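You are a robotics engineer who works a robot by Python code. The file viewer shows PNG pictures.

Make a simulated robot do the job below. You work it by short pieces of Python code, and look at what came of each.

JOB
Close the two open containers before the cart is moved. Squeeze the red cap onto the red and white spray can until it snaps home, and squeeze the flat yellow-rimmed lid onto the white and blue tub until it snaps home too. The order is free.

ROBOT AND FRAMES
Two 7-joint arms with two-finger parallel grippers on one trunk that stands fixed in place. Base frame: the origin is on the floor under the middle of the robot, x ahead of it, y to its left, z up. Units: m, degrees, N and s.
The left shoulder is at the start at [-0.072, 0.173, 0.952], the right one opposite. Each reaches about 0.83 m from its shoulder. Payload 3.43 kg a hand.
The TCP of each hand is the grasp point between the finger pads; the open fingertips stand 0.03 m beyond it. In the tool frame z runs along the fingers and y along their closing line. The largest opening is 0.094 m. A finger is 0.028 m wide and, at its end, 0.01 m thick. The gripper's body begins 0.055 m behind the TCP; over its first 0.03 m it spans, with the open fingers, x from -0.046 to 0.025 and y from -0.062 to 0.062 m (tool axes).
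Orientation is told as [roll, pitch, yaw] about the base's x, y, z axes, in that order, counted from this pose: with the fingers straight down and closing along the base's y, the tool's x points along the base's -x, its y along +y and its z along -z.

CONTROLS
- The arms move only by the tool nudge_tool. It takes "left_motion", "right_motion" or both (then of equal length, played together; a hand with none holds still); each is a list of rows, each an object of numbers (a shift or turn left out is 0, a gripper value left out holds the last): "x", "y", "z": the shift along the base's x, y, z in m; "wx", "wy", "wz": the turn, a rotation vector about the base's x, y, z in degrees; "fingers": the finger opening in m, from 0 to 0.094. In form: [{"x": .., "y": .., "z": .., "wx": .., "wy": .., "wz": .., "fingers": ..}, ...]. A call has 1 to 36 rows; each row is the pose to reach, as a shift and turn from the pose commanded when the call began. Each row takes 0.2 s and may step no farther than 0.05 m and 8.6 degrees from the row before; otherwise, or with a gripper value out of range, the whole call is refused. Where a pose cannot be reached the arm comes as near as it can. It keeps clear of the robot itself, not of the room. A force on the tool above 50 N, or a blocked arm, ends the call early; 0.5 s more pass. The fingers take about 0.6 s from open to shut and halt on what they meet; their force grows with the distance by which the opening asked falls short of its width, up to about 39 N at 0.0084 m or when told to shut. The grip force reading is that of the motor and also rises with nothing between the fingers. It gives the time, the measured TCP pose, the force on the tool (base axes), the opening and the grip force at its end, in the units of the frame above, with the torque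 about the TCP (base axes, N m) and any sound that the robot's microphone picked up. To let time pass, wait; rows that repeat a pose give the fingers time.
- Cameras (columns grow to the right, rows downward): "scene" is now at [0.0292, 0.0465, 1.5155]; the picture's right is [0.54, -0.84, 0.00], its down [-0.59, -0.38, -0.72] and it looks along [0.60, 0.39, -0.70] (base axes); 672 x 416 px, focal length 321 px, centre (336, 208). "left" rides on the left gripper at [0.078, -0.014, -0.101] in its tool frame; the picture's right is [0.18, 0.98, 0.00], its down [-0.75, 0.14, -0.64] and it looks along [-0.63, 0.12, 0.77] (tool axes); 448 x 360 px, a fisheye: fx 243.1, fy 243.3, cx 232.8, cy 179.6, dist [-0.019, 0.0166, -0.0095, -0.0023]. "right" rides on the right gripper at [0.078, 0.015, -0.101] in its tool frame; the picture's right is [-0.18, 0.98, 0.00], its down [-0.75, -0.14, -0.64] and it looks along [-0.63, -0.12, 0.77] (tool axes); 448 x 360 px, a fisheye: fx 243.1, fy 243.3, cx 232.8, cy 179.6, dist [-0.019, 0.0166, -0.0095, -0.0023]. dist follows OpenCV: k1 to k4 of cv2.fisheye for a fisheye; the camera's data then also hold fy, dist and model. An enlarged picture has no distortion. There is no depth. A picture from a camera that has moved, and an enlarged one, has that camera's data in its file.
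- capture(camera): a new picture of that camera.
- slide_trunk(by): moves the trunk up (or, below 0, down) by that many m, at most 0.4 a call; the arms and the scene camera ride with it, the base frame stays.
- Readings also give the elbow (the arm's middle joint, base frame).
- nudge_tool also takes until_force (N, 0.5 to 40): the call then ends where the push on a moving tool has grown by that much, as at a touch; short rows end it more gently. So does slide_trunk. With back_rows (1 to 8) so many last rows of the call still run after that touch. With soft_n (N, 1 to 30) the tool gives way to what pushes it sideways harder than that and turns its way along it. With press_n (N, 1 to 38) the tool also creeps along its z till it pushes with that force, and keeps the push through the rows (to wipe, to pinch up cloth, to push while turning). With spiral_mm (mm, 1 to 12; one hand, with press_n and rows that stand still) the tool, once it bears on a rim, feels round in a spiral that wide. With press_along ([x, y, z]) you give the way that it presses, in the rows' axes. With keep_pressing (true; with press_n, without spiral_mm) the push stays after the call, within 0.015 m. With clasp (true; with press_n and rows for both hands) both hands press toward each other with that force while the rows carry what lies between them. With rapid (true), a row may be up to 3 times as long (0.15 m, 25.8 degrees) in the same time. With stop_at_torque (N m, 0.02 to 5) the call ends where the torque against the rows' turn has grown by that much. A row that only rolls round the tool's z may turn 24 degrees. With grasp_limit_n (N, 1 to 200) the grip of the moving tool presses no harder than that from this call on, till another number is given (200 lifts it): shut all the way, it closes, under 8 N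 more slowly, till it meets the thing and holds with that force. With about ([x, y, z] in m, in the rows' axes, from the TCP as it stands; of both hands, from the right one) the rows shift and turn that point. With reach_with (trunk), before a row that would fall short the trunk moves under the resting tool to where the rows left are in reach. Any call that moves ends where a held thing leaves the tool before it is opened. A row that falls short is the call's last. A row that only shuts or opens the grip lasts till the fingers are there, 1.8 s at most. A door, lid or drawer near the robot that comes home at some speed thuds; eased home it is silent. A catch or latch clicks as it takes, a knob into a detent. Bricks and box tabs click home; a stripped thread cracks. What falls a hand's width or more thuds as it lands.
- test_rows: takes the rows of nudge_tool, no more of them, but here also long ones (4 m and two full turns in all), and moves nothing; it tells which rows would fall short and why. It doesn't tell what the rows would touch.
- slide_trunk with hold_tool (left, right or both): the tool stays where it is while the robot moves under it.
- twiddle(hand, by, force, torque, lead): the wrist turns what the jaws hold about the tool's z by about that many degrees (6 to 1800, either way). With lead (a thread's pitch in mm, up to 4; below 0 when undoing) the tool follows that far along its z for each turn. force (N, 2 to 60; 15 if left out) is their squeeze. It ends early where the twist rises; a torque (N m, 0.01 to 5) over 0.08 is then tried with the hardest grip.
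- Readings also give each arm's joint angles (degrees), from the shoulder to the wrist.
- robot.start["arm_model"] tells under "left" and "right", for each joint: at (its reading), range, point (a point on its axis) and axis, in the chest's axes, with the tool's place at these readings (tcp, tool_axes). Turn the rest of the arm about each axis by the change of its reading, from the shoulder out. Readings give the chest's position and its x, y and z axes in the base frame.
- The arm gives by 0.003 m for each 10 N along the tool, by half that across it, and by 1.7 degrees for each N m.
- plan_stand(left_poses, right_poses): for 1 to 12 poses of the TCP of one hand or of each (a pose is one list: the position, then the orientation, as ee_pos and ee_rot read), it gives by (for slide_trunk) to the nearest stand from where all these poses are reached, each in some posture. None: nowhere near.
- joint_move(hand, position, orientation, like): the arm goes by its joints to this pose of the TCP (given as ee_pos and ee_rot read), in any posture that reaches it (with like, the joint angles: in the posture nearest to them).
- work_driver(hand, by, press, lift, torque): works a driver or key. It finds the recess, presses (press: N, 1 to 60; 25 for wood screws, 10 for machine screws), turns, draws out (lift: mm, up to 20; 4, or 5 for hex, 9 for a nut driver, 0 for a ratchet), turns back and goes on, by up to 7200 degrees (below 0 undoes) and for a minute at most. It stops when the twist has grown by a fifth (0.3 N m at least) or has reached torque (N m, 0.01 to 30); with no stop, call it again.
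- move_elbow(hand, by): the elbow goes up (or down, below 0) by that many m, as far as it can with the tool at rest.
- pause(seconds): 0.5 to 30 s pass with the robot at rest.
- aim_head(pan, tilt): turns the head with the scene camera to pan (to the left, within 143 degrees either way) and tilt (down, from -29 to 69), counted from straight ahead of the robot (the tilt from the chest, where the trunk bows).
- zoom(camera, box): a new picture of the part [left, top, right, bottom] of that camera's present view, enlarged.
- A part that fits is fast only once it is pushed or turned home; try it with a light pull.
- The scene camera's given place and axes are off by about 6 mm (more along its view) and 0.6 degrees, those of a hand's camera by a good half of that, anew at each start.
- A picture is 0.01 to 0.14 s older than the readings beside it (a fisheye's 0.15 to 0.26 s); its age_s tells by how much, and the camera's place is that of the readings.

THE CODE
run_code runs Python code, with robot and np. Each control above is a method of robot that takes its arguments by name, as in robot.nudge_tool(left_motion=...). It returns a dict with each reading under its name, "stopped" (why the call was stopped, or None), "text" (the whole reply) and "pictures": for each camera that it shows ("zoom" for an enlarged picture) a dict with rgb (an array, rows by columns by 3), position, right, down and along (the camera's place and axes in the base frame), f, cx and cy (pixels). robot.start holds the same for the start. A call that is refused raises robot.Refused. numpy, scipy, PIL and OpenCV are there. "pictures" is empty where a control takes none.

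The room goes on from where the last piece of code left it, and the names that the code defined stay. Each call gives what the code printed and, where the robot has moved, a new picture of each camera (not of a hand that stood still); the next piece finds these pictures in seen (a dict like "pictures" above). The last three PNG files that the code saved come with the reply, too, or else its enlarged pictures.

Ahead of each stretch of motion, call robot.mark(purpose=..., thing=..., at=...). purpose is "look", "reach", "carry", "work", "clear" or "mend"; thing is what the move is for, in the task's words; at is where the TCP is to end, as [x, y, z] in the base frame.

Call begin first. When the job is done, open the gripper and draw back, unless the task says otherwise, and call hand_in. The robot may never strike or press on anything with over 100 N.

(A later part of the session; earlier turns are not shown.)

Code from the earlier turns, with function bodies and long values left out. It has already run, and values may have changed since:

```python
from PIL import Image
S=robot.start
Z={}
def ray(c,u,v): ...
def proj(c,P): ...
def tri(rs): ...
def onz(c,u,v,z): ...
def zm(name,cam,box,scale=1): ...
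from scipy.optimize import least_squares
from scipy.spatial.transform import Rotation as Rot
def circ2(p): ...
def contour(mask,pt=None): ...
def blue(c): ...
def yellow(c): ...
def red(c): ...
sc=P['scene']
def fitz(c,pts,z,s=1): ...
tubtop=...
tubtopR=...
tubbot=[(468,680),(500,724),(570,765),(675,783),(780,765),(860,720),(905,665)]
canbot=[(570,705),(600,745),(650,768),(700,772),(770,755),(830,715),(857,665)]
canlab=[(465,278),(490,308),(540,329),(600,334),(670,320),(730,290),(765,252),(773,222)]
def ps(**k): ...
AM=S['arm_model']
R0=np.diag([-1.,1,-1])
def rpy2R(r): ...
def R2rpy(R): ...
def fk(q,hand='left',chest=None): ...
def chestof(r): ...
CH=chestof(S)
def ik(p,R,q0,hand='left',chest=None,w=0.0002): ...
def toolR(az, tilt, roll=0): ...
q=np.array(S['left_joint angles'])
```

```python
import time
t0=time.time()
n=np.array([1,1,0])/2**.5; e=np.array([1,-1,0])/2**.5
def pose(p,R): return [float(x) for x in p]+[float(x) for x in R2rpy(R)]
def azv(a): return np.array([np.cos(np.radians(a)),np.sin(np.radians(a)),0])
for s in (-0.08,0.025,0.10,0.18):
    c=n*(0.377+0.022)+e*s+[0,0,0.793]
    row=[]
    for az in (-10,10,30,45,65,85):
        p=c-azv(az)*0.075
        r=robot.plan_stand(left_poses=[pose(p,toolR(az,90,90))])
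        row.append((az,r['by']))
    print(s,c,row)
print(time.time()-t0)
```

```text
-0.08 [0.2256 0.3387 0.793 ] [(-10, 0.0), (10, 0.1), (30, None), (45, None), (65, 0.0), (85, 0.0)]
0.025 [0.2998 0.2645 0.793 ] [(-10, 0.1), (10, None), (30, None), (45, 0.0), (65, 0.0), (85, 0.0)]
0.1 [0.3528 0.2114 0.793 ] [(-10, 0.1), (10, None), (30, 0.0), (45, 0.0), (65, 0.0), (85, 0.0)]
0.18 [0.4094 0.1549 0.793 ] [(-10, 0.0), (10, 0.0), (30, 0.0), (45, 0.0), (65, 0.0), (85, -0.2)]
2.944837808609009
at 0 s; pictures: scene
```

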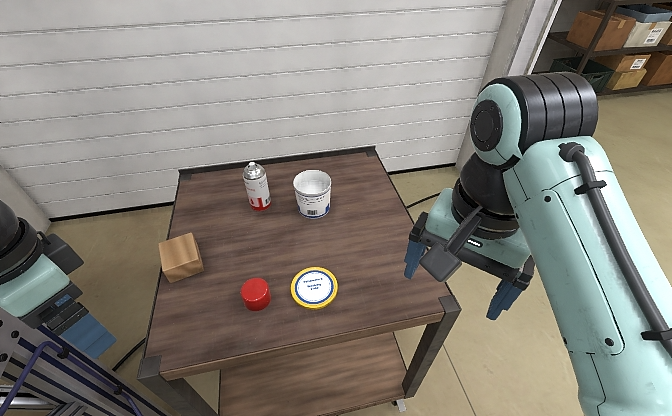

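```python
cur={'left':[np.array(S['left_ee_pos']),rpy2R(S['left_ee_rot'])],'right':[np.array(S['right_ee_pos']),rpy2R(S['right_ee_rot'])]}
def mkrow(p,R,hand='left',f=None):
    p0,Rc=cur[hand];d=np.array(p)-p0;w=Rot.from_matrix(R@Rc.T).as_rotvec(degrees=True)
    r=dict(x=d[0],y=d[1],z=d[2],wx=w[0],wy=w[1],wz=w[2])
    if f is not None:r['fingers']=f
    return {k:float(v) for k,v in r.items()}
def test(wps,hand='left'):
    try:
        r=robot.test_rows(**{hand+'_motion':[mkrow(w[0],w[1],hand) for w in wps]})
        return r['text']
    except robot.Refused as ex: return 'REFUSED '+str(ex)
for roll,t in ((0,50),(0,55),(0,60),(180,60)):
    R=toolR(38,t,roll)
    print(roll,t,test([([0.2,0.40,0.93],R),([0.27,0.435,0.825],R),([0.33,0.48,0.98],R),([0.535,0.66,1.02],R),([0.535,0.66,0.95],R)]))
for s in (0.025,0.10,0.18):
  for az in (15,30,45,60):
    for roll in (90,-90):
        c=n*(0.377+0.022)+e*s+[0,0,0.793];p=c-azv(az)*0.075;R=toolR(az,90,roll)
        w=[(c+[0.02,0.04,0.10],toolR(60,15,0 if roll>0 else -20)),(p-azv(az)*0.02+[0,0,0.06],toolR(az,75,roll)),(p-azv(az)*0.02,R),(p,R),(p+[0.03,0.03,0.12],R),([0.55,0.48,0.92],toolR(26,90,roll))]
        print(s,az,roll,test(w))
```

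```text
0 50 left hand would fall short: row 1, 2, 4, 5 (row 1: joint 4 at its end (1 is at the shoulder); short by 0.028 m and 6.0 degrees; the last pose is in reach with the trunk moved by 0.05 m; with reach_with the robot looks for a place from which the rows are in reach)
0 55 left hand would fall short: row 1, 2, 4, 5 (row 1: joint 4 at its end (1 is at the shoulder); short by 0.047 m and 11.0 degrees; another posture of the arm reaches the last pose; with reach_with the robot looks for a place from which the rows are in reach)
0 60 left hand would fall short: row 1, 2, 3 (row 1: joint 4 at its end (1 is at the shoulder); short by 0.06 m and 15.0 degrees; another posture of the arm reaches the last pose; with reach_with the robot looks for a place from which the rows are in reach)
180 60 left hand would fall short: row 1, 2, 3, 4, 5 (row 1: joint 4 at its end (1 is at the shoulder); short by 0.078 m and 41.0 degrees; another posture of the arm reaches the last pose; with reach_with the robot looks for a place from which the rows are in reach)
0.025 15 90 left hand would fall short: row 2, 3, 4, 5, 6 (row 2: joint 4 at its end (1 is at the shoulder); short by 0.069 m and 70.0 degrees; another posture of the arm reaches the last pose; with reach_with the robot looks for a place from which the rows are in reach)
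0.025 15 -90 left hand would fall short: row 2, 3, 4, 5, 6 (row 2: joint 4 at its end (1 is at the shoulder); short by 0.077 m and 44.0 degrees; another posture of the arm reaches the last pose; with reach_with the robot looks for a place from which the rows are in reach)
0.025 30 90 left hand would fall short: row 2, 3, 4, 5, 6 (row 2: joint 4 at its end (1 is at the shoulder); short by 0.058 m and 52.0 degrees; another posture of the arm reaches the last pose; with reach_with the robot looks for a place from which the rows are in reach)
0.025 30 -90 left hand would fall short: row 2, 3, 4, 5, 6 (row 2: joint 4 at its end (1 is at the shoulder); short by 0.08 m and 46.0 degrees; another posture of the arm reaches the last pose; with reach_with the robot looks for a place from which the rows are in reach)
0.025 45 90 left hand would fall short: row 2, 3, 4, 5, 6 (row 2: joint 4 at its end (1 is at the shoulder); short by 0.032 m and 25.0 degrees; another posture of the arm reaches the last pose; with reach_with the robot looks for a place from which the rows are in reach)
0.025 45 -90 left hand would fall short: row 2, 3, 4, 5, 6 (row 2: joint 4 at its end (1 is at the shoulder); short by 0.077 m and 47.0 degrees; another posture of the arm reaches the last pose; with reach_with the robot looks for a place from which the rows are in reach)
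0.025 60 90 left hand would fall short: row 6 (row 6: joint 5 at its end (1 is at the shoulder); short by 0.067 m and 8.0 degrees; another posture of the arm reaches the last pose; with reach_with the robot looks for a place from which the rows are in reach)
0.025 60 -90 left hand would fall short: row 2, 6 (row 2: the arm would meet the robot's body; short by 0.041 m and 27.0 degrees; another posture of the arm reaches the last pose; with reach_with the robot looks for a place from which the rows are in reach)
0.1 15 90 left hand would fall short: row 2, 3, 4, 5, 6 (row 2: joint 4 at its end (1 is at the shoulder); short by 0.045 m and 46.0 degrees; another posture of the arm reaches the last pose; with reach_with the robot looks for a place from which the rows are in reach)
0.1 15 -90 left hand would fall short: row 2, 3, 4, 5, 6 (row 2: joint 4 at its end (1 is at the shoulder); short by 0.06 m and 34.0 degrees; another posture of the arm reaches the last pose; with reach_with the robot looks for a place from which the rows are in reach)
0.1 30 90 left hand would fall short: row 2, 3, 4, 5, 6 (row 2: joint 4 at its end (1 is at the shoulder); short by 0.023 m and 20.0 degrees; another posture of the arm reaches the last pose; with reach_with the robot looks for a place from which the rows are in reach)
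0.1 30 -90 left hand would fall short: row 2, 3, 4, 5, 6 (row 2: joint 4 at its end (1 is at the shoulder); short by 0.055 m and 31.0 degrees; another posture of the arm reaches the last pose; with reach_with the robot looks for a place from which the rows are in reach)
0.1 45 90 left hand would fall short: row 6 (row 6: joint 5 at its end (1 is at the shoulder); short by 0.098 m and 5.0 degrees; another posture of the arm reaches the last pose; with reach_with the robot looks for a place from which the rows are in reach)
0.1 45 -90 left hand would fall short: row 2, 3, 6 (row 2: the arm would meet the other arm; short by 0.05 m and 30.0 degrees; another posture of the arm reaches the last pose; with reach_with the robot looks for a place from which the rows are in reach)
0.1 60 90 left hand would fall short: row 6 (row 6: joint 5 at its end (1 is at the shoulder); short by 0.058 m and 7.0 degrees; another posture of the arm reaches the last pose; with reach_with the robot looks for a place from which the rows are in reach)
0.1 60 -90 left hand would fall short: row 2, 3, 4, 5, 6 (row 2: the arm would meet the other arm; short by 0.084 m and 54.0 degrees; another posture of the arm reaches the last pose; with reach_with the robot looks for a place from which the rows are in reach)
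0.18 15 90 left hand would fall short: row 2, 3, 6 (row 2: joint 4 at its end (1 is at the shoulder); short by 0.012 m and 12.0 degrees; another posture of the arm reaches the last pose; with reach_with the robot looks for a place from which the rows are in reach)
0.18 15 -90 left hand would fall short: row 2, 3, 4, 5, 6 (row 2: joint 4, 7 at its end (1 is at the shoulder); short by 0.028 m and 15.0 degrees; another posture of the arm reaches the last pose; with reach_with the robot looks for a place from which the rows are in reach)
0.18 30 90 left hand would fall short: row 6 (row 6: joint 5 at its end (1 is at the shoulder); short by 0.134 m and 2.0 degrees; another posture of the arm reaches the last pose; with reach_with the robot looks for a place from which the rows are in reach)
0.18 30 -90 left hand would fall short: row 2, 3, 4, 5, 6 (row 2: joint 7 at its end (1 is at the shoulder); short by 0.083 m and 48.0 degrees; another posture of the arm reaches the last pose; with reach_with the robot looks for a place from which the rows are in reach)
0.18 45 90 left hand would fall short: row 6 (row 6: joint 5 at its end (1 is at the shoulder); short by 0.084 m and 5.0 degrees; another posture of the arm reaches the last pose; with reach_with the robot looks for a place from which the rows are in reach)
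0.18 45 -90 left hand would fall short: row 2, 3, 4, 5, 6 (row 2: joint 6, 7 at its end (1 is at the shoulder); short by 0.073 m and 44.0 degrees; another posture of the arm reaches the last pose; with reach_with the robot looks for a place from which the rows are in reach)
0.18 60 90 left hand would fall short: row 6 (row 6: joint 5 at its end (1 is at the shoulder); short by 0.061 m and 6.0 degrees; another posture of the arm reaches the last pose; with reach_with the robot looks for a place from which the rows are in reach)
0.18 60 -90 left hand would fall short: row 2, 3, 4, 5, 6 (row 2: joint 6, 7 at its end (1 is at the shoulder); short by 0.082 m and 53.0 degrees; another posture of the arm reaches the last pose; with reach_with the robot looks for a place from which the rows are in reach)
at 0 s; pictures: scene
```

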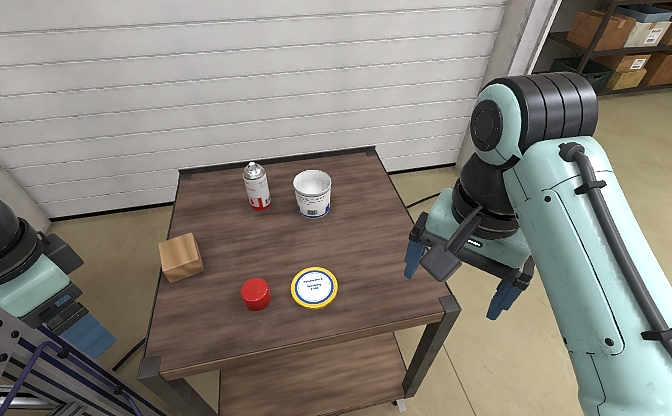

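```python
c=n*(0.377+0.022)+e*0.08+[0,0,0.793]
for t in (42,45,48,52):
    R=toolR(38,t,0)
    r=robot.plan_stand(left_poses=[pose([0.27,0.435,0.825],R),pose([0.535,0.66,1.01],R),pose([0.535,0.66,0.95],R),pose(c-azv(50)*0.075,toolR(50,90,90)),pose(c-azv(50)*0.11,toolR(50,90,90)),pose([0.56,0.47,0.92],toolR(40,90,90))])
    print(t,r['text'])
# cap: cylinder fit to silhouettes
def cylsil(c,x,y,z0,z1,r0,r1=None):
    a=np.linspace(0,2*np.pi,120,endpoint=False);r1=r0 if r1 is None else r1
    Pp=np.r_[np.c_[x+r0*np.cos(a),y+r0*np.sin(a),a*0+z0],np.c_[x+r1*np.cos(a),y+r1*np.sin(a),a*0+z1]]
    return proj(c,Pp)
DIR=np.stack([np.cos(np.linspace(0,2*np.pi,48,endpoint=False)),np.sin(np.linspace(0,2*np.pi,48,endpoint=False))])
def supp(p): return (p@DIR).max(0)
for k,pt in [('cap_lid',(150,220)),('L0',(312,210)),('R0',(190,305))]:
    h=supp(contour(red(Z[k]),pt))
    s=least_squares(lambda v:supp(cylsil(Z[k],v[0],v[1],0.787,0.787+v[2],v[3]))-h,[0.275,0.44,0.045,0.033],x_scale=0.01)
    print('cap',k,s.x,np.std(s.fun))
for k,pt in [('lid',(335,210)),('L0',(140,278)),('R0',(87,397))]:
    h=supp(contour(yellow(Z[k]),pt))
    s=least_squares(lambda v:supp(cylsil(Z[k],v[0],v[1],0.787,0.787+v[2],v[3]))-h,[0.37,0.34,0.012,0.058],x_scale=0.01)
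    print('lid',k,s.x,np.std(s.fun))
```

```text
42 by: None
45 by: None
48 by: None
52 by: 0.1
cap cap_lid [0.2776 0.4396 0.0449 0.0331] 0.5308551765874336
cap L0 [0.2771 0.4393 0.0441 0.0324] 0.4864855628661471
cap R0 [0.2692 0.44   0.0444 0.0324] 0.293451809768915
lid lid [0.3808 0.3379 0.0083 0.0599] 0.5203502776896335
lid L0 [0.3798 0.3385 0.0074 0.059 ] 0.6839259598696713
lid R0 [0.3712 0.342  0.0065 0.0598] 0.20463552937618198
at 0 s; pictures: scene
```

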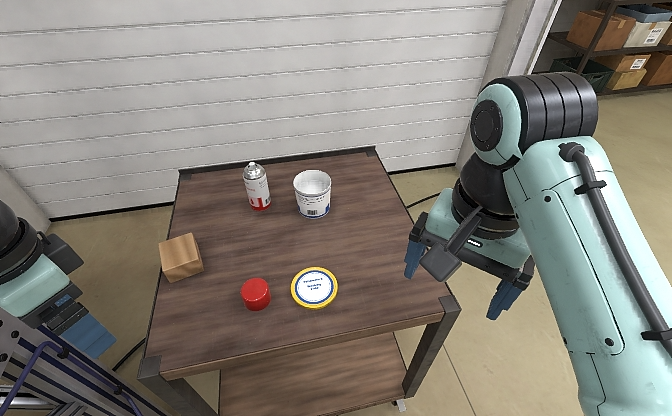

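```python
robot.mark(purpose='reach',thing='red cap',at=[0.268,0.432,0.826])
r=robot.slide_trunk(by=0.1,hold_tool='left');print(r['text'])
CH=chestof(r)
for h in ('left','right'): cur[h]=[np.array(r[h+'_ee_pos']),rpy2R(r[h+'_ee_rot'])]
last=r
print('shoulder',fk(r['left_joint angles'],chest=CH)[2][1])
for t in (50,53,56,60):
    R=toolR(38,t,0)
    print(t,test([([0.2,0.40,0.97],toolR(30,30)),([0.26,0.425,0.88],R),([0.268,0.432,0.826],R),([0.33,0.48,0.95],R),([0.535,0.66,1.02],R),([0.535,0.66,0.95],R)]))
```

```text
time_s: 2.4
left_ee_pos: [0.0131, 0.4318, 1.137]
left_ee_rot: [0.0, 0.1, -0.1]
left_ft_force: [0.4, 0.1, -0.2]
left_torque: [0.0, 0.01, -0.03]
left_finger_gap: 0.0939
left_grasp_force: 0.0
left_joint angles: [55.6, -34.9, -12.6, 116.5, -10.9, 77.5, -67.5]
left_elbow: [-0.0939, 0.1542, 1.3742]
right_ee_pos: [0.2915, 0.0554, 1.2715]
right_ee_rot: [0.0, 0.2, 0.0]
right_ft_force: [-1.0, -0.1, -0.3]
right_torque: [0.01, 0.01, 0.01]
right_finger_gap: 0.094
right_grasp_force: 0.0
right_joint angles: [-52.3, 25.3, 0.2, 59.9, -16.5, 107.6, 48.4]
right_elbow: [0.1036, -0.1444, 1.353]
trunk travel left (down, up): [-0.33, 0.005]
chest position: [-0.0559, -0.0, 1.0593]
chest axes: [[0.997, 0.0, -0.0774], [0.0, 1.0, 0.0], [0.0774, 0.0, 0.997]]
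head pan, tilt: [32.6, 44.1]
shoulder [-0.026   0.1734  1.057 ]
50 left hand would fall short: row 1, 2, 3, 4 (row 1: joint 4 at its end (1 is at the shoulder); short by 0.011 m and 2.0 degrees; another posture of the arm reaches the last pose; with reach_with the robot looks for a place from which the rows are in reach)
53 left hand would fall short: row 1, 2, 3, 4 (row 1: joint 4 at its end (1 is at the shoulder); short by 0.011 m and 2.0 degrees; another posture of the arm reaches the last pose; with reach_with the robot looks for a place from which the rows are in reach)
56 left hand would fall short: row 1, 2, 3, 4 (row 1: joint 4 at its end (1 is at the shoulder); short by 0.011 m and 2.0 degrees; another posture of the arm reaches the last pose; with reach_with the robot looks for a place from which the rows are in reach)
60 left hand would fall short: row 1, 2, 3, 4 (row 1: joint 4 at its end (1 is at the shoulder); short by 0.011 m and 2.0 degrees; another posture of the arm reaches the last pose; with reach_with the robot looks for a place from which the rows are in reach)
at 2 s; pictures: scene, right
```

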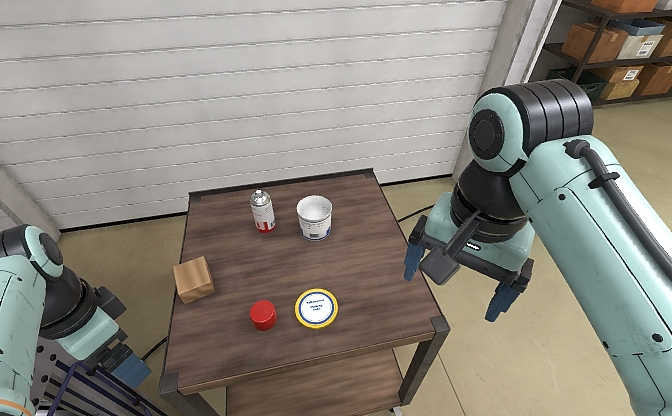

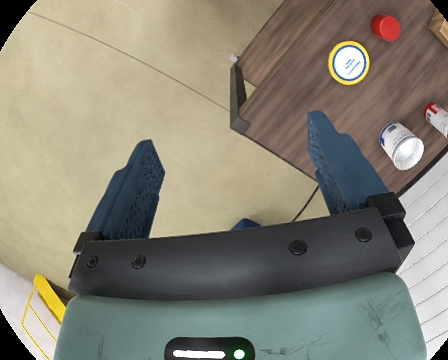

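```python
def zat(name,cam,Pt,half,scale=2,ref=None):
    c=ref or robot.capture(camera=cam)['pictures'][cam]
    u,v=proj(c,Pt)[0];H,W=c['rgb'].shape[:2]
    box=[int(max(0,u-half)),int(max(0,v-half)),int(min(W,u+half)),int(min(H,v+half))]
    z=zm(name,cam,box,scale);z['cam']=cam;return z
zat('cap2','scene',[0.277,0.44,0.81],34);zat('lid2','scene',[0.377,0.339,0.79],34)
zat('tub2','scene',[0.622,0.515,0.84],34);zat('can2','scene',[0.54,0.667,0.87],34)
zm('R2','right',[375,95,448,175],2)
for az in (0,10,15):
  for t in (50,53):
    R=toolR(az,t,0);R2=toolR(41,t,0);zt=R[:,2];g=np.array([0.276,0.44,0.817])-0.012*zt
    w=[([0.17,0.43,0.99],toolR(az/2,25)),(g-0.05*zt+[0,0,0.02],R),(g,R),(g+[0.01,0.01,0.06],R),([0.42,0.56,0.98],toolR(28,t)),([0.535,0.66,1.01],R2),([0.535,0.66,0.95],R2)]
    print(az,t,test(w))
    q=np.array(last['left_joint angles'])
    for p,RR in w:
        q,e1,e2=ik(np.array(p),RR,q,chest=CH);print('   ',q.round(0),round(e1,4))
```

```text
cap2 1966.3 788.7 -440.5 (416, 672, 3)
lid2 1966.3 464.5 -403.8 (416, 672, 3)
tub2 1966.3 476.7 146.8 (416, 672, 3)
can2 1966.3 788.7 201.9 (416, 672, 3)
R2 666.1 -444.3 406.1 (448, 448, 3)
0 50 every row is in reach
    [ 39. -18. -20. 135.  19.  31. -78.] 0.0
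    [  47.   16.  -24.  138.  105.   52. -170.] 0.0
    [  31.   32.  -37.  132.  117.   61. -172.] 0.0
    [  27.   19.  -38.  133.  108.   51. -162.] 0.0
    [  20.   18.  -26.  103.  115.   12. -129.] 0.0
    [  40.   42.    9.   50.  143.  -25. -159.] 0.0
    [  40.   46.    4.   53.  141.  -17. -154.] 0.0
0 53 every row is in reach
    [ 39. -18. -20. 135.  19.  31. -78.] 0.0
    [  40.   20.  -34.  138.  106.   60. -172.] 0.0
    [  29.   36.  -41.  132.  118.   68. -172.] 0.0
    [  23.   22.  -44.  133.  110.   58. -164.] 0.0
    [  13.   20.  -36.  105.  125.   18. -137.] 0.0
    [  37.   40.    0.   55.  148.  -18. -159.] 0.0
    [  35.   45.   -6.   57.  148.  -10. -155.] 0.0
10 50 every row is in reach
    [ 40. -18. -18. 136.  18.  29. -72.] 0.0
    [  23.   19.  -47.  145.  121.   57. -172.] 0.0
    [  24.   33.  -41.  137.  130.   63. -172.] 0.0
    [  19.   19.  -43.  138.  123.   50. -166.] 0.0
    [  19.   19.  -28.  103.  114.   13. -128.] 0.0
    [  40.   42.    9.   50.  143.  -25. -159.] 0.0
    [  39.   46.    4.   53.  141.  -17. -154.] 0.0
10 53 every row is in reach
    [ 40. -18. -18. 136.  18.  29. -72.] 0.0
    [  20.   25.  -52.  145.  121.   67. -172.] 0.0
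    [  22.   37.  -45.  137.  131.   70. -171.] 0.0
    [  16.   23.  -48.  138.  124.   57. -166.] 0.0
    [  11.   20.  -38.  105.  125.   19. -136.] 0.0
    [  37.   40.    0.   55.  148.  -18. -159.] 0.0
    [  35.   45.   -6.   57.  148.  -10. -155.] 0.0
15 50 left hand would fall short: row 2 (row 2: joint 4 at its end (1 is at the shoulder); short by 0.032 m and 7.0 degrees; another posture of the arm reaches the last pose; with reach_with the robot looks for a place from which the rows are in reach)
    [ 40. -19. -17. 137.  17.  28. -69.] 0.0
    [-48. -49. -98. 147.  11. -27. -84.] 0.0016
    [ -63.  -57. -109.  139.    8.  -34.  -88.] 0.0
    [-58. -46. -99. 140.  17. -27. -84.] 0.0
    [ -85.  -39. -103.  103.   70.  -29. -116.] 0.0
    [-118.  -56. -107.   50.   81.  -47. -144.] 0.0
    [-117.  -61. -109.   53.   75.  -42. -138.] 0.0
15 53 left hand would fall short: row 2 (row 2: joint 4 at its end (1 is at the shoulder); short by 0.048 m and 11.0 degrees; another posture of the arm reaches the last pose; with reach_with the robot looks for a place from which the rows are in reach)
    [ 40. -19. -17. 137.  17.  28. -69.] 0.0
    [-47. -54. -99. 147.   7. -28. -86.] 0.0034
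    [ -61.  -62. -109.  140.    5.  -35.  -90.] 0.0
    [-57. -51. -99. 140.  14. -29. -86.] 0.0
    [ -85.  -35. -107.  105.   60.  -24. -103.] 0.0
    [-116.  -55. -109.   55.   78.  -43. -138.] 0.0
    [-116.  -59. -112.   57.   71.  -38. -131.] 0.0
at 2 s; pictures: scene, tub2.png, can2.png, R2.png
```

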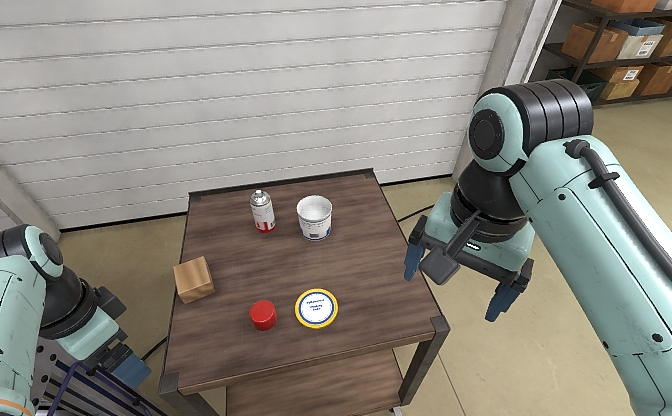

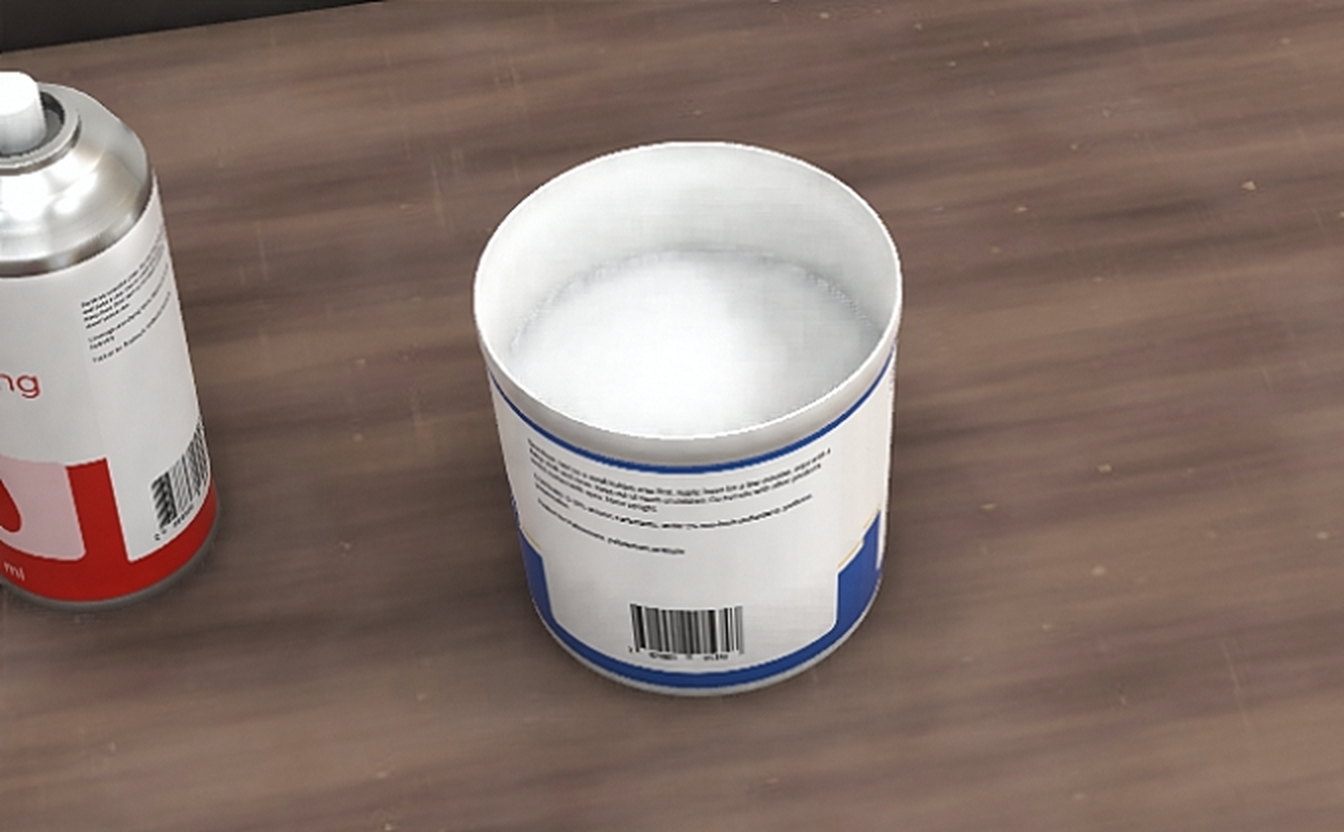

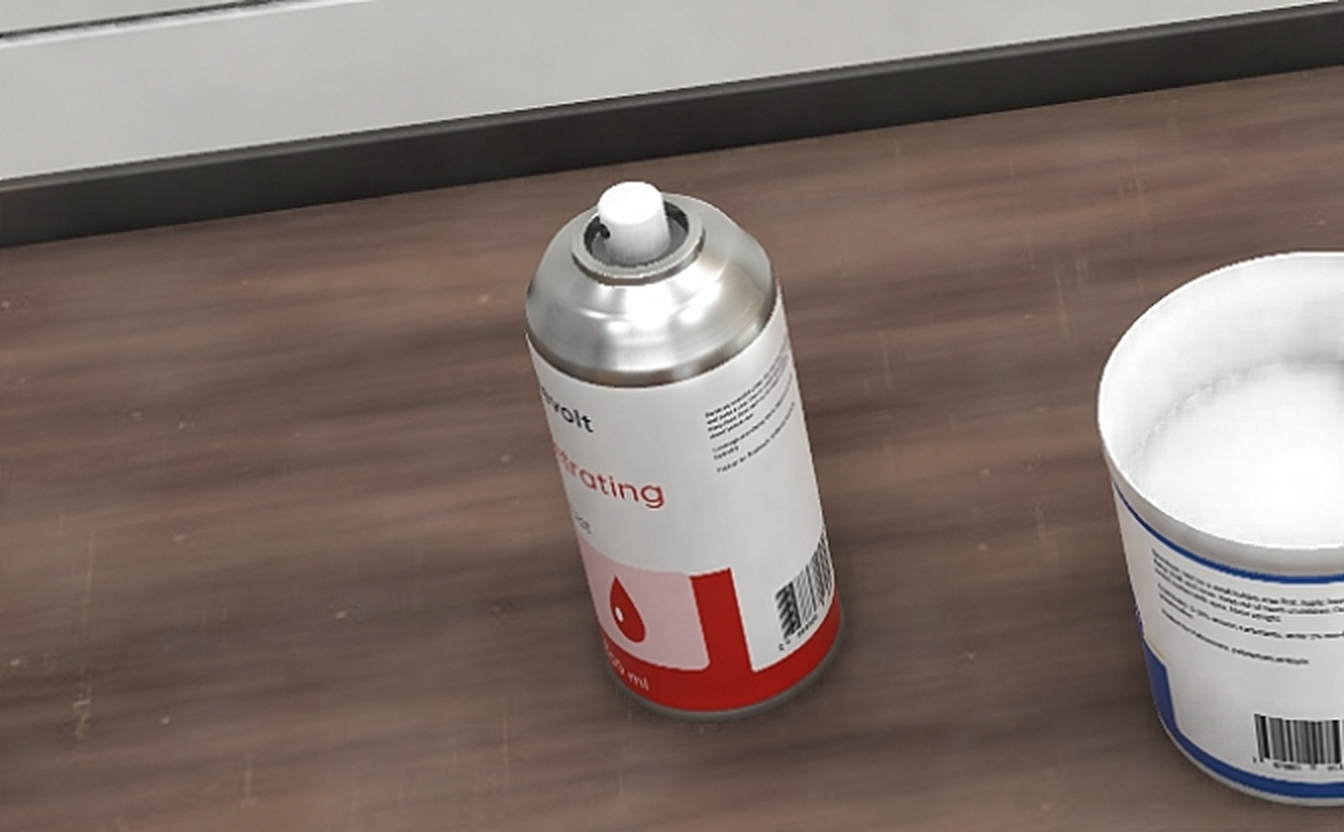

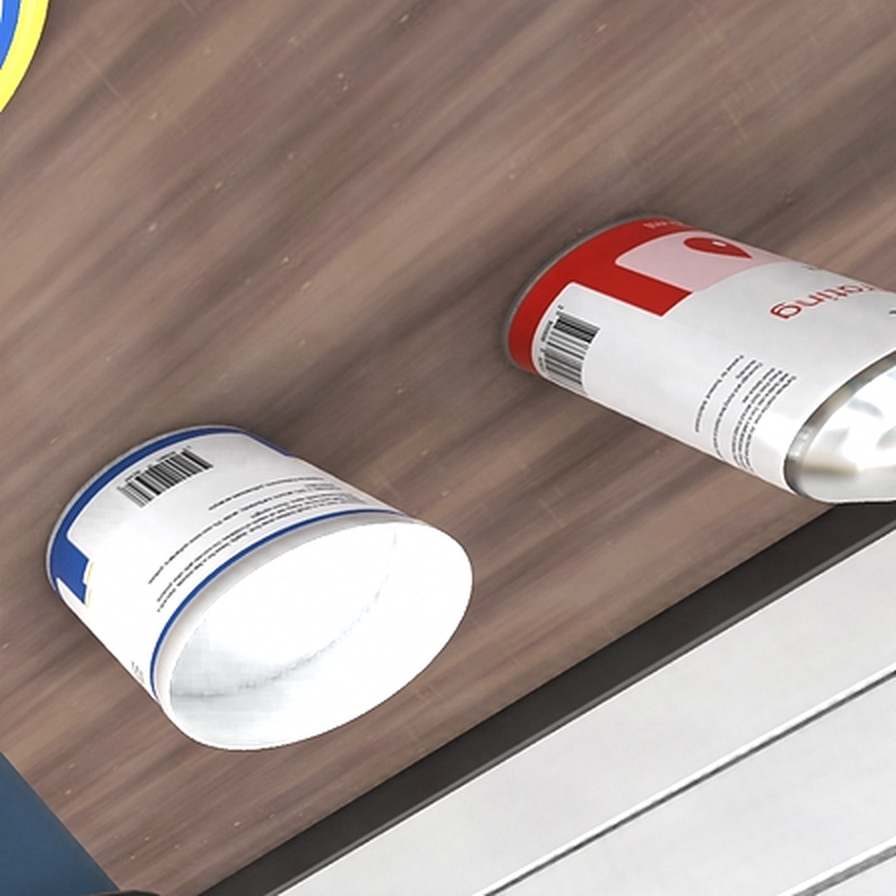

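```python
from scipy.interpolate import PchipInterpolator
from scipy.spatial.transform import RotationSpline, Slerp
def sync(r):
    global last,CH
    last=r;CH=chestof(r)
    for h in ('left','right'): cur[h]=[np.array(r[h+'_ee_pos']),rpy2R(r[h+'_ee_rot'])]
def plan(wps,hand='left',step=0.035,ang=6.5,N=None,f=None,ease=True):
    ps=np.array([cur[hand][0]]+[np.array(w[0],float) for w in wps]);Rs=Rot.from_matrix([cur[hand][1]]+[w[1] for w in wps])
    d=np.maximum(np.linalg.norm(np.diff(ps,axis=0),axis=1)/step,np.degrees((Rs[1:]*Rs[:-1].inv()).magnitude())/ang)
    s=np.r_[0,np.cumsum(np.maximum(d,1e-3))]
    fp=PchipInterpolator(s,ps);fr=Slerp(s,Rs)
    M=N or max(2,int(np.ceil(s[-1]))+(1 if ease else 0))
    while True:
        w=np.ones(M)
        if ease and M>=4: w[0]=0.5;w[-1]=0.4
        if ease and M>=8: w[1]=0.85;w[-2]=0.75
        u=np.minimum(np.cumsum(w)/w.sum()*s[-1],s[-1])
        pp=fp(np.r_[0,u]);rr=fr(np.r_[0,u])
        if np.linalg.norm(np.diff(pp,axis=0),axis=1).max()<0.049 and np.degrees((rr[1:]*rr[:-1].inv()).magnitude()).max()<8.4: break
        M+=1
    return [mkrow(pp[i],rr[i].as_matrix(),hand,f) for i in range(1,M+1)]
def brief(r,h='left'):
    print('t',r['time_s'],'stopped',r['stopped'],'|',*[f"{k}={r[h+'_'+k]}" for k in ('ee_pos','ee_rot','ft_force','torque','finger_gap','grasp_force','joint angles','elbow')])
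    ex=[l for l in r['text'].splitlines() if not l.startswith(('left_','right_','time_s','chest','trunk','head'))]
    if ex: print('   ',ex)
def go(wps,hand='left',check=True,opts={},**k):
    rows=plan(wps,hand,**k)
    if check:
        t=robot.test_rows(**{hand+'_motion':rows})['text']
        if 'every row is in reach' not in t: print('NOT MOVED:',len(rows),t);return None
    r=robot.nudge_tool(**{hand+'_motion':rows},**opts);sync(r);brief(r,hand);return r
Rc=toolR(0,50);zt=Rc[:,2];g=np.array([0.276,0.44,0.817])-0.012*zt
robot.mark(purpose='reach',thing='red cap',at=g.tolist())
r=go([([0.16,0.435,1.0],toolR(0,25)),(g-0.045*zt+[0,0,0.025],Rc)])
```

```text
t 5.4 stopped None | ee_pos=[0.2349, 0.4401, 0.8805] ee_rot=[-0.2, -50.1, 0.3] ft_force=[0.2, 0.2, -0.5] torque=[0.0, 0.0, 0.03] finger_gap=0.0939 grasp_force=0.0 joint angles=[14.9, 25.6, -60.6, 138.1, 106.9, 65.7, -164.3] elbow=[0.1366, 0.3353, 1.2875]
    ["left joints allow a turn about the tool's z of: [10.0, -340.0]"]
at 5 s; pictures: scene, left
```

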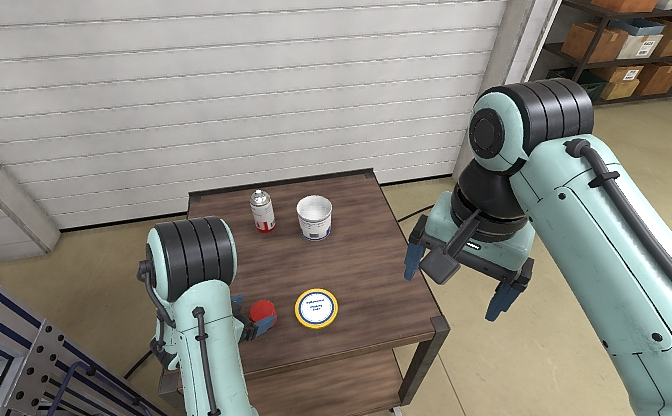

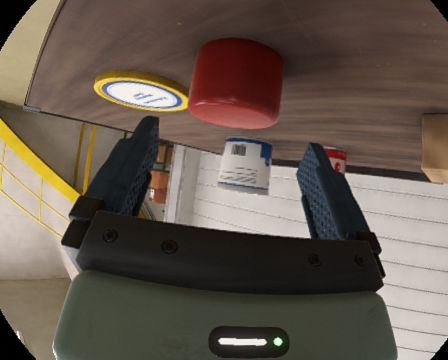

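```python
zm('L1cap','left',[180,28,295,140],2);zm('L1tub','left',[208,128,284,204],2);zm('L1lid','left',[85,45,200,135],2)
Z['L1']=robot.capture(camera='left')['pictures']['left']
obs=[]
for k,pt in [('L0',(312,210)),('L1cap',None)]:
    obs.append((Z[k],supp(contour(red(Z[k]),pt))))
s=least_squares(lambda v:np.concatenate([supp(cylsil(c,v[0],v[1],v[4],v[4]+v[2],v[3]))-h for c,h in obs]),[0.275,0.44,0.045,0.033,0.787],x_scale=0.01)
print('cap',s.x,np.std(s.fun))
```

```text
L1cap 771.0 205.2 574.3 (448, 448, 3)
L1tub 1392.7 144.6 304.8 (448, 448, 3)
L1lid 668.2 539.7 531.7 (448, 448, 3)
cap [0.2712 0.4381 0.0404 0.0319 0.7971] 4.4805493933061005
at 5 s; pictures: L1cap.png, L1tub.png, L1lid.png
```

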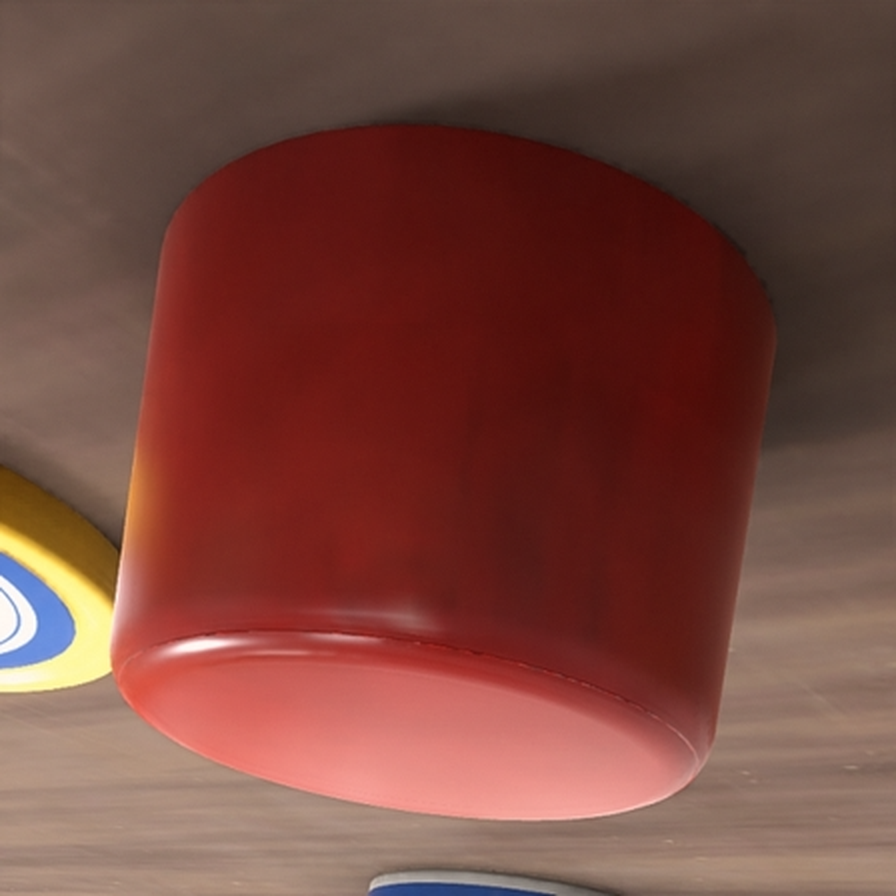

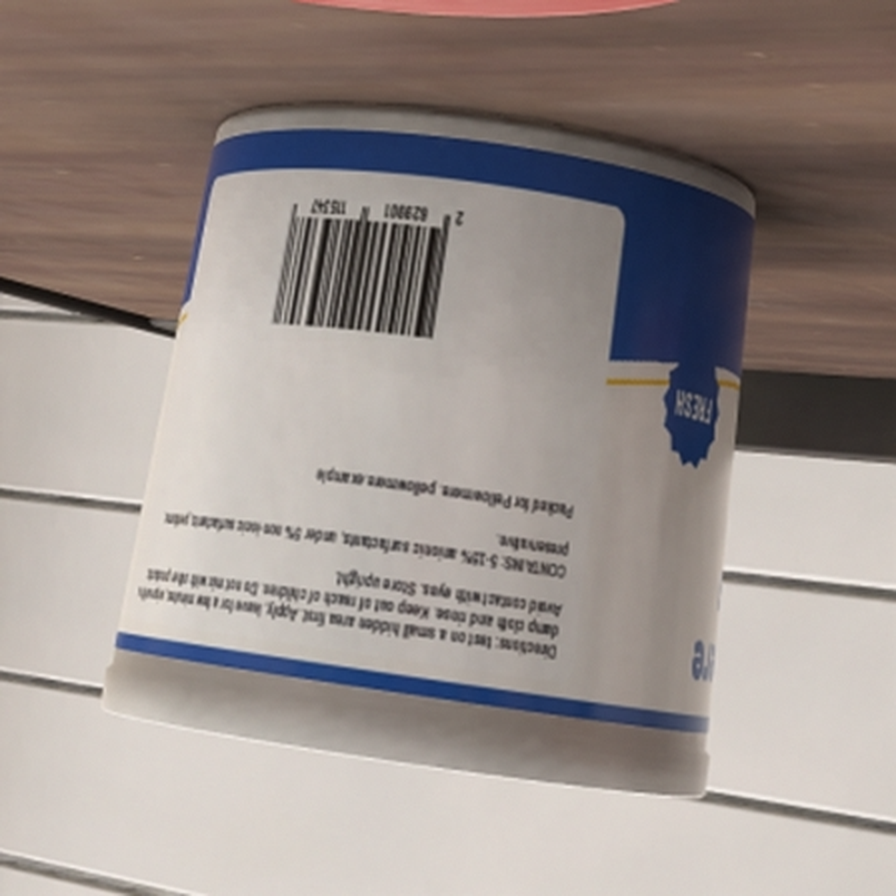

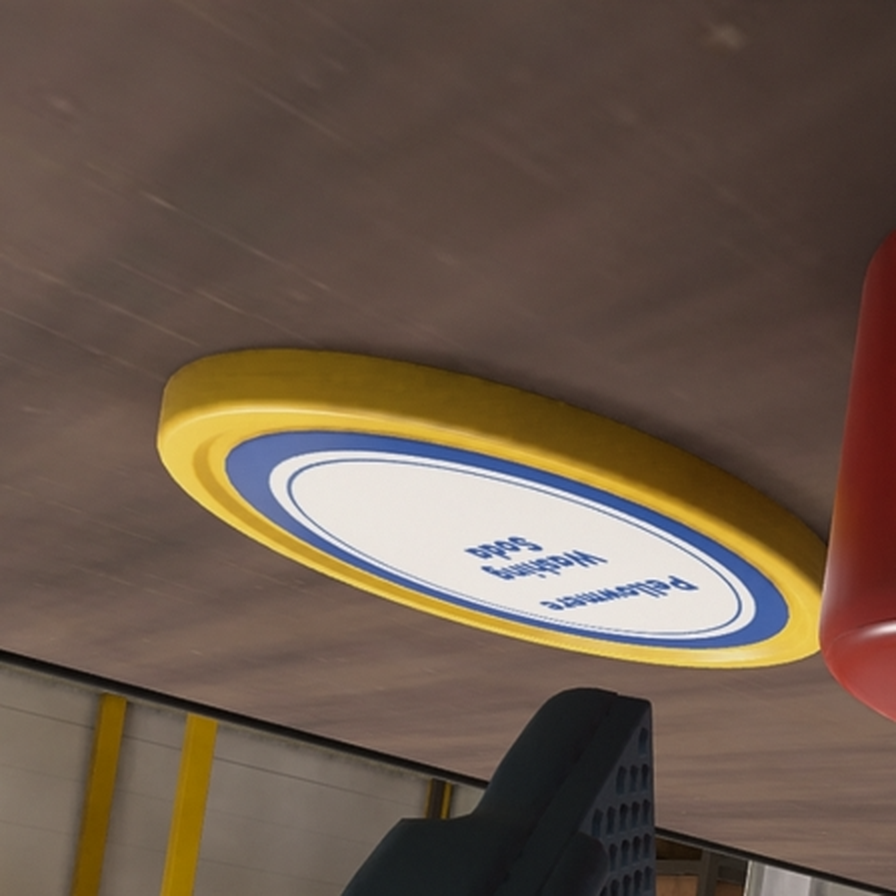

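```python
for k in Z: Z[k].setdefault('cam','left' if k.startswith('L') or k.endswith('L') else 'right' if k.startswith('R') or k.endswith('R') else 'scene')
def corr(c,d):
    B=np.stack([c['right'],c['down'],c['along']],1);U,_,Vt=np.linalg.svd(B);B=U@Vt
    B2=B@Rot.from_rotvec(d[3:6]).as_matrix()
    o=dict(c);o.update(position=np.array(c['position'])+B@d[:3],right=B2[:,0],down=B2[:,1],along=B2[:,2]);return o
AA=np.linspace(0,2*np.pi,120,endpoint=False)
def rings(x,y,prof): return np.concatenate([np.c_[x+r*np.cos(AA),y+r*np.sin(AA),AA*0+z] for r,z in prof])
from scipy.spatial import ConvexHull
def hull_d(c,Pm,pts):
    eq=ConvexHull(proj(c,Pm)).equations
    return (pts@eq[:,:2].T+eq[:,2]).max(1)
def rnd(r,z,b): return [(r-b+b*np.cos(a),z-b+b*np.sin(a)) for a in np.radians([0,30,60,90])]
V=dict(zt=0.787,cx=0.275,cy=0.44,ch=0.047,cr=0.033,cb=0.003,lx=0.377,ly=0.339,lh=0.009,lr=0.059,br=0.049,bh=0.008,
       tx=0.622,ty=0.515,th=0.108,tr=0.0565,tb=0.051,kx=0.54,ky=0.667,kh=0.13,kr=0.033)
def model(nm,V):
    z=V['zt']
    if nm=='cap': return rings(V['cx'],V['cy'],[(V['cr'],z)]+rnd(V['cr'],z+V['ch'],V['cb']))
    if nm=='lid': return rings(V['lx'],V['ly'],[(V['lr'],z)]+rnd(V['lr'],z+V['lh'],0.0012))
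    if nm=='blue': return rings(V['lx'],V['ly'],[(V['br'],z+V['bh'])])
    if nm=='tubtop': return rings(V['tx'],V['ty'],[(V['tr'],z+V['th'])])
    if nm=='tubrim': return rings(V['tx'],V['ty'],[(V['tr'],z+V['th']),(V['tr'],z+V['th']-0.008)])
    if nm=='tubbot': return rings(V['tx'],V['ty'],[(V['tb'],z)])
    if nm=='canbot': return rings(V['kx'],V['ky'],[(V['kr'],z)])
    if nm=='canlab': return rings(V['kx'],V['ky'],[(V['kr'],z+V['kh'])])
    if nm=='canside': return rings(V['kx'],V['ky'],[(V['kr'],z),(V['kr'],z+V['kh'])])
    return EXTRA[nm](V)
EXTRA={}
OBS=[]
def add(k,nm,pts,s=1,sig=0.7):
    pts=np.array(pts,float)/s
    if len(pts)>24: pts=pts[np.linspace(0,len(pts)-1,24,endpoint=False).astype(int)]
    OBS.append((k,nm,pts,sig))
for k,pt in [('cap_lid',(150,220)),('L0',(312,210)),('R0',(190,305)),('cap2',None)]: add(k,'cap',contour(red(Z[k]),pt))
add('L1cap','cap',[(163,250),(180,203),(230,162),(300,136),(400,124),(500,133),(600,160),(690,205),(750,262),(777,325),(760,465),(735,630),(718,735),(700,772),(650,803),(560,820),(470,819),(370,805),(260,778),(170,742),(125,700),(112,660),(123,540),(145,380)],2,1)
for k,pt in [('lid',(335,210)),('L0',(140,278)),('R0',(87,397)),('lid2',(336,208))]:
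    add(k,'blue',contour(blue(Z[k]),pt));add(k,'lid',contour(yellow(Z[k]),pt))
add('L1lid','blue',contour(blue(Z['L1lid']),(250,270)))
add('L1lid','lid',[(162,400),(175,372),(220,353),(290,348),(400,360),(520,390),(640,432),(750,487),(815,535),(790,661),(740,668),(640,661),(520,638),(400,602),(280,550),(200,500),(158,445)],2,1)
add('tub','tubtop',[(388,258),(400,205),(450,138),(550,87),(672,71),(800,94),(890,150),(937,240),(750,412),(640,423),(520,400)],2,1.5)
add('tub2','tubtop',[(475,305),(490,245),(540,190),(620,152),(710,141),(800,159),(870,210),(902,285),(880,355),(800,416),(680,439),(570,418),(500,368)],2,1.5)
add('R1','tubtop',tubtopR,1,1.5)
add('R2','tubtop',[(400,520),(450,535),(472,580),(455,630),(400,688),(320,735),(245,750),(190,738),(168,700)],2,1.5)
add('tub','tubbot',tubbot,2,1.5);add('tub2','tubbot',[(540,618),(580,662),(640,688),(710,695),(790,678),(850,638),(880,595)],2,1.5)
add('L1tub','tubbot',[(222,120),(260,106),(350,101),(450,107),(550,121),(650,142),(720,168),(750,188)],2,1.5)
add('L1tub','tubrim',[(107,680),(103,708),(200,732),(400,766),(600,791),(700,797),(709,765),(707,785)],2,1)
add('can','canbot',canbot,2,2);add('can','canlab',canlab,2,1)
add('can2','canlab',[(530,345),(560,372),(600,384),(640,386),(700,373),(750,345),(775,310)],2,1)
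add('can2','canside',[(543,400),(570,520),(600,650),(790,340),(812,460),(836,590)],2,1)
add('can','canside',[(480,340),(520,510),(560,675),(786,290),(820,470),(850,630)],2,1)
add('R2','canlab',[(790,490),(784,468),(795,438),(830,398),(880,365)],2,1)
add('R2','canside',[(560,385),(660,432),(770,484),(720,232),(800,252),(880,274)],2,1)
CAL={k:np.zeros(6) for k in ('scene','left','right')}
PRI={'scene':np.array([.006,.006,.012,.01,.01,.01]),'left':np.array([.003,.003,.005,.006,.006,.006]),'right':np.array([.003,.003,.005,.006,.006,.006])}
PRV={}
def bundle(show=True):
    ks=list(V);cams=list(CAL)
    def un(x): return dict(zip(ks,x[:len(ks)])),{c:x[len(ks)+6*i:len(ks)+6*i+6] for i,c in enumerate(cams)}
    x0=np.r_[[V[k] for k in ks],np.concatenate([CAL[c] for c in cams])]
    def f(x):
        v,cal=un(x)
        o=[hull_d(corr(Z[k],cal[Z[k]['cam']]),model(nm,v),pts)/sig for k,nm,pts,sig in OBS]
        return np.concatenate(o+[cal[c]/PRI[c]*2 for c in cams]+[(x[:len(ks)]-x0[:len(ks)])/0.05]+[np.atleast_1d(fn(v,cal)) for fn in PRV.values()])
    s=least_squares(f,x0,x_scale=0.003,loss='soft_l1',f_scale=2.5,max_nfev=30)
    v,cal=un(s.x);V.update(v);CAL.update(cal)
    sd=np.sqrt(np.diag(np.linalg.inv(s.jac.T@s.jac)))
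    print({k:(round(float(V[k]),4),round(float(sd[i]),4)) for i,k in enumerate(ks)});print(CAL)
    if show: print([(k,nm,round(float(np.sqrt(np.mean(hull_d(corr(Z[k],CAL[Z[k]['cam']]),model(nm,V),pts)**2))),1)) for k,nm,pts,sig in OBS])
bundle()
```

```text
{'zt': (0.7948, 0.001), 'cx': (0.2697, 0.0004), 'cy': (0.435, 0.0015), 'ch': (0.0457, 0.0003), 'cr': (0.0323, 0.0001), 'cb': (0.0057, 0.0005), 'lx': (0.3695, 0.0004), 'ly': (0.3365, 0.0015), 'lh': (0.0092, 0.0002), 'lr': (0.0578, 0.0001), 'br': (0.0483, 0.0001), 'bh': (0.0075, 0.0001), 'tx': (0.604, 0.0007), 'ty': (0.5061, 0.0016), 'th': (0.1072, 0.0003), 'tr': (0.0549, 0.0002), 'tb': (0.0484, 0.0003), 'kx': (0.5242, 0.0008), 'ky': (0.6569, 0.0019), 'kh': (0.1269, 0.0006), 'kr': (0.0327, 0.0001)}
{'scene': array([-0.0043,  0.0074,  0.0148, -0.0005, -0.004 , -0.0041]), 'left': array([-0.0027, -0.0037, -0.0021, -0.0029, -0.0011, -0.0016]), 'right': array([ 0.0026,  0.0012, -0.0027, -0.0027, -0.0066, -0.0024])}
[('cap_lid', 'cap', 0.7), ('L0', 'cap', 0.6), ('R0', 'cap', 0.4), ('cap2', 'cap', 0.5), ('L1cap', 'cap', 0.9), ('lid', 'blue', 0.5), ('lid', 'lid', 0.6), ('L0', 'blue', 0.5), ('L0', 'lid', 0.9), ('R0', 'blue', 0.4), ('R0', 'lid', 0.4), ('lid2', 'blue', 0.4), ('lid2', 'lid', 0.4), ('L1lid', 'blue', 0.7), ('L1lid', 'lid', 0.8), ('tub', 'tubtop', 1.4), ('tub2', 'tubtop', 0.9), ('R1', 'tubtop', 2.0), ('R2', 'tubtop', 1.8), ('tub', 'tubbot', 1.5), ('tub2', 'tubbot', 1.0), ('L1tub', 'tubbot', 0.8), ('L1tub', 'tubrim', 0.8), ('can', 'canbot', 0.9), ('can', 'canlab', 0.8), ('can2', 'canlab', 0.5), ('can2', 'canside', 1.1), ('can', 'canside', 1.1), ('R2', 'canlab', 1.2), ('R2', 'canside', 2.6)]
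at 5 s; pictures: none, as the robot has not moved
```

```python
from PIL import ImageDraw
def overlay(name,sets,scale=2,out=None,rot=0):
    c=corr(Z[name],CAL[Z[name]['cam']]);im=Image.fromarray(c['rgb']);im=im.resize((im.width*scale,im.height*scale),Image.LANCZOS);d=ImageDraw.Draw(im)
    for Pm,col in sets:
        for u,v in proj(c,Pm)*scale: d.ellipse([u-1.2,v-1.2,u+1.2,v+1.2],fill=col)
    if rot: im=im.rotate(rot,expand=True)
    im.save((out or name)+'.png')
p,R=cur['left']
for nm,box,sg in (('Lf1',[105,105,185,185],-1),('Lf2',[280,130,360,210],1)):
    zm(nm,'left',box)['cam']='left'
    Z[nm]['rgb']=(255*(Z[nm]['rgb']/255.)**0.55).astype(np.uint8)
    pts=np.array([[0.014,sg*0.047,0.03],[-0.014,sg*0.047,0.03],[0.014,sg*0.047,0.0],[0,sg*0.047,0.03],[0.014,sg*0.057,0.03]])@R.T+p
    print(proj(corr(Z[nm],CAL['left']),pts)*2,proj(Z[nm],pts)*2)
    overlay(nm,[(pts,'red')])
```

```text
Lf1 1100.1 667.0 404.9 (448, 448, 3)
[[685.6964 212.3792]
 [686.358  577.0357]
 [555.5788 461.7074]
 [686.0471 405.6814]
 [522.5015 184.3799]] [[628.5859 151.3745]
 [635.7219 528.5514]
 [485.2878 391.3139]
 [632.3709 351.4305]
 [462.3922 122.5991]]
Lf2 1141.0 -225.1 275.4 (448, 448, 3)
[[338.3264 181.8199]
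 [184.0521 508.4603]
 [480.4795 463.35  ]
 [256.8705 354.284 ]
 [481.1324 206.3211]] [[303.4874 125.0704]
 [151.5575 462.4646]
 [442.8968 399.3025]
 [223.2314 303.2968]
 [448.4428 150.1685]]
at 5 s; pictures: Lf1.png, Lf2.png
```

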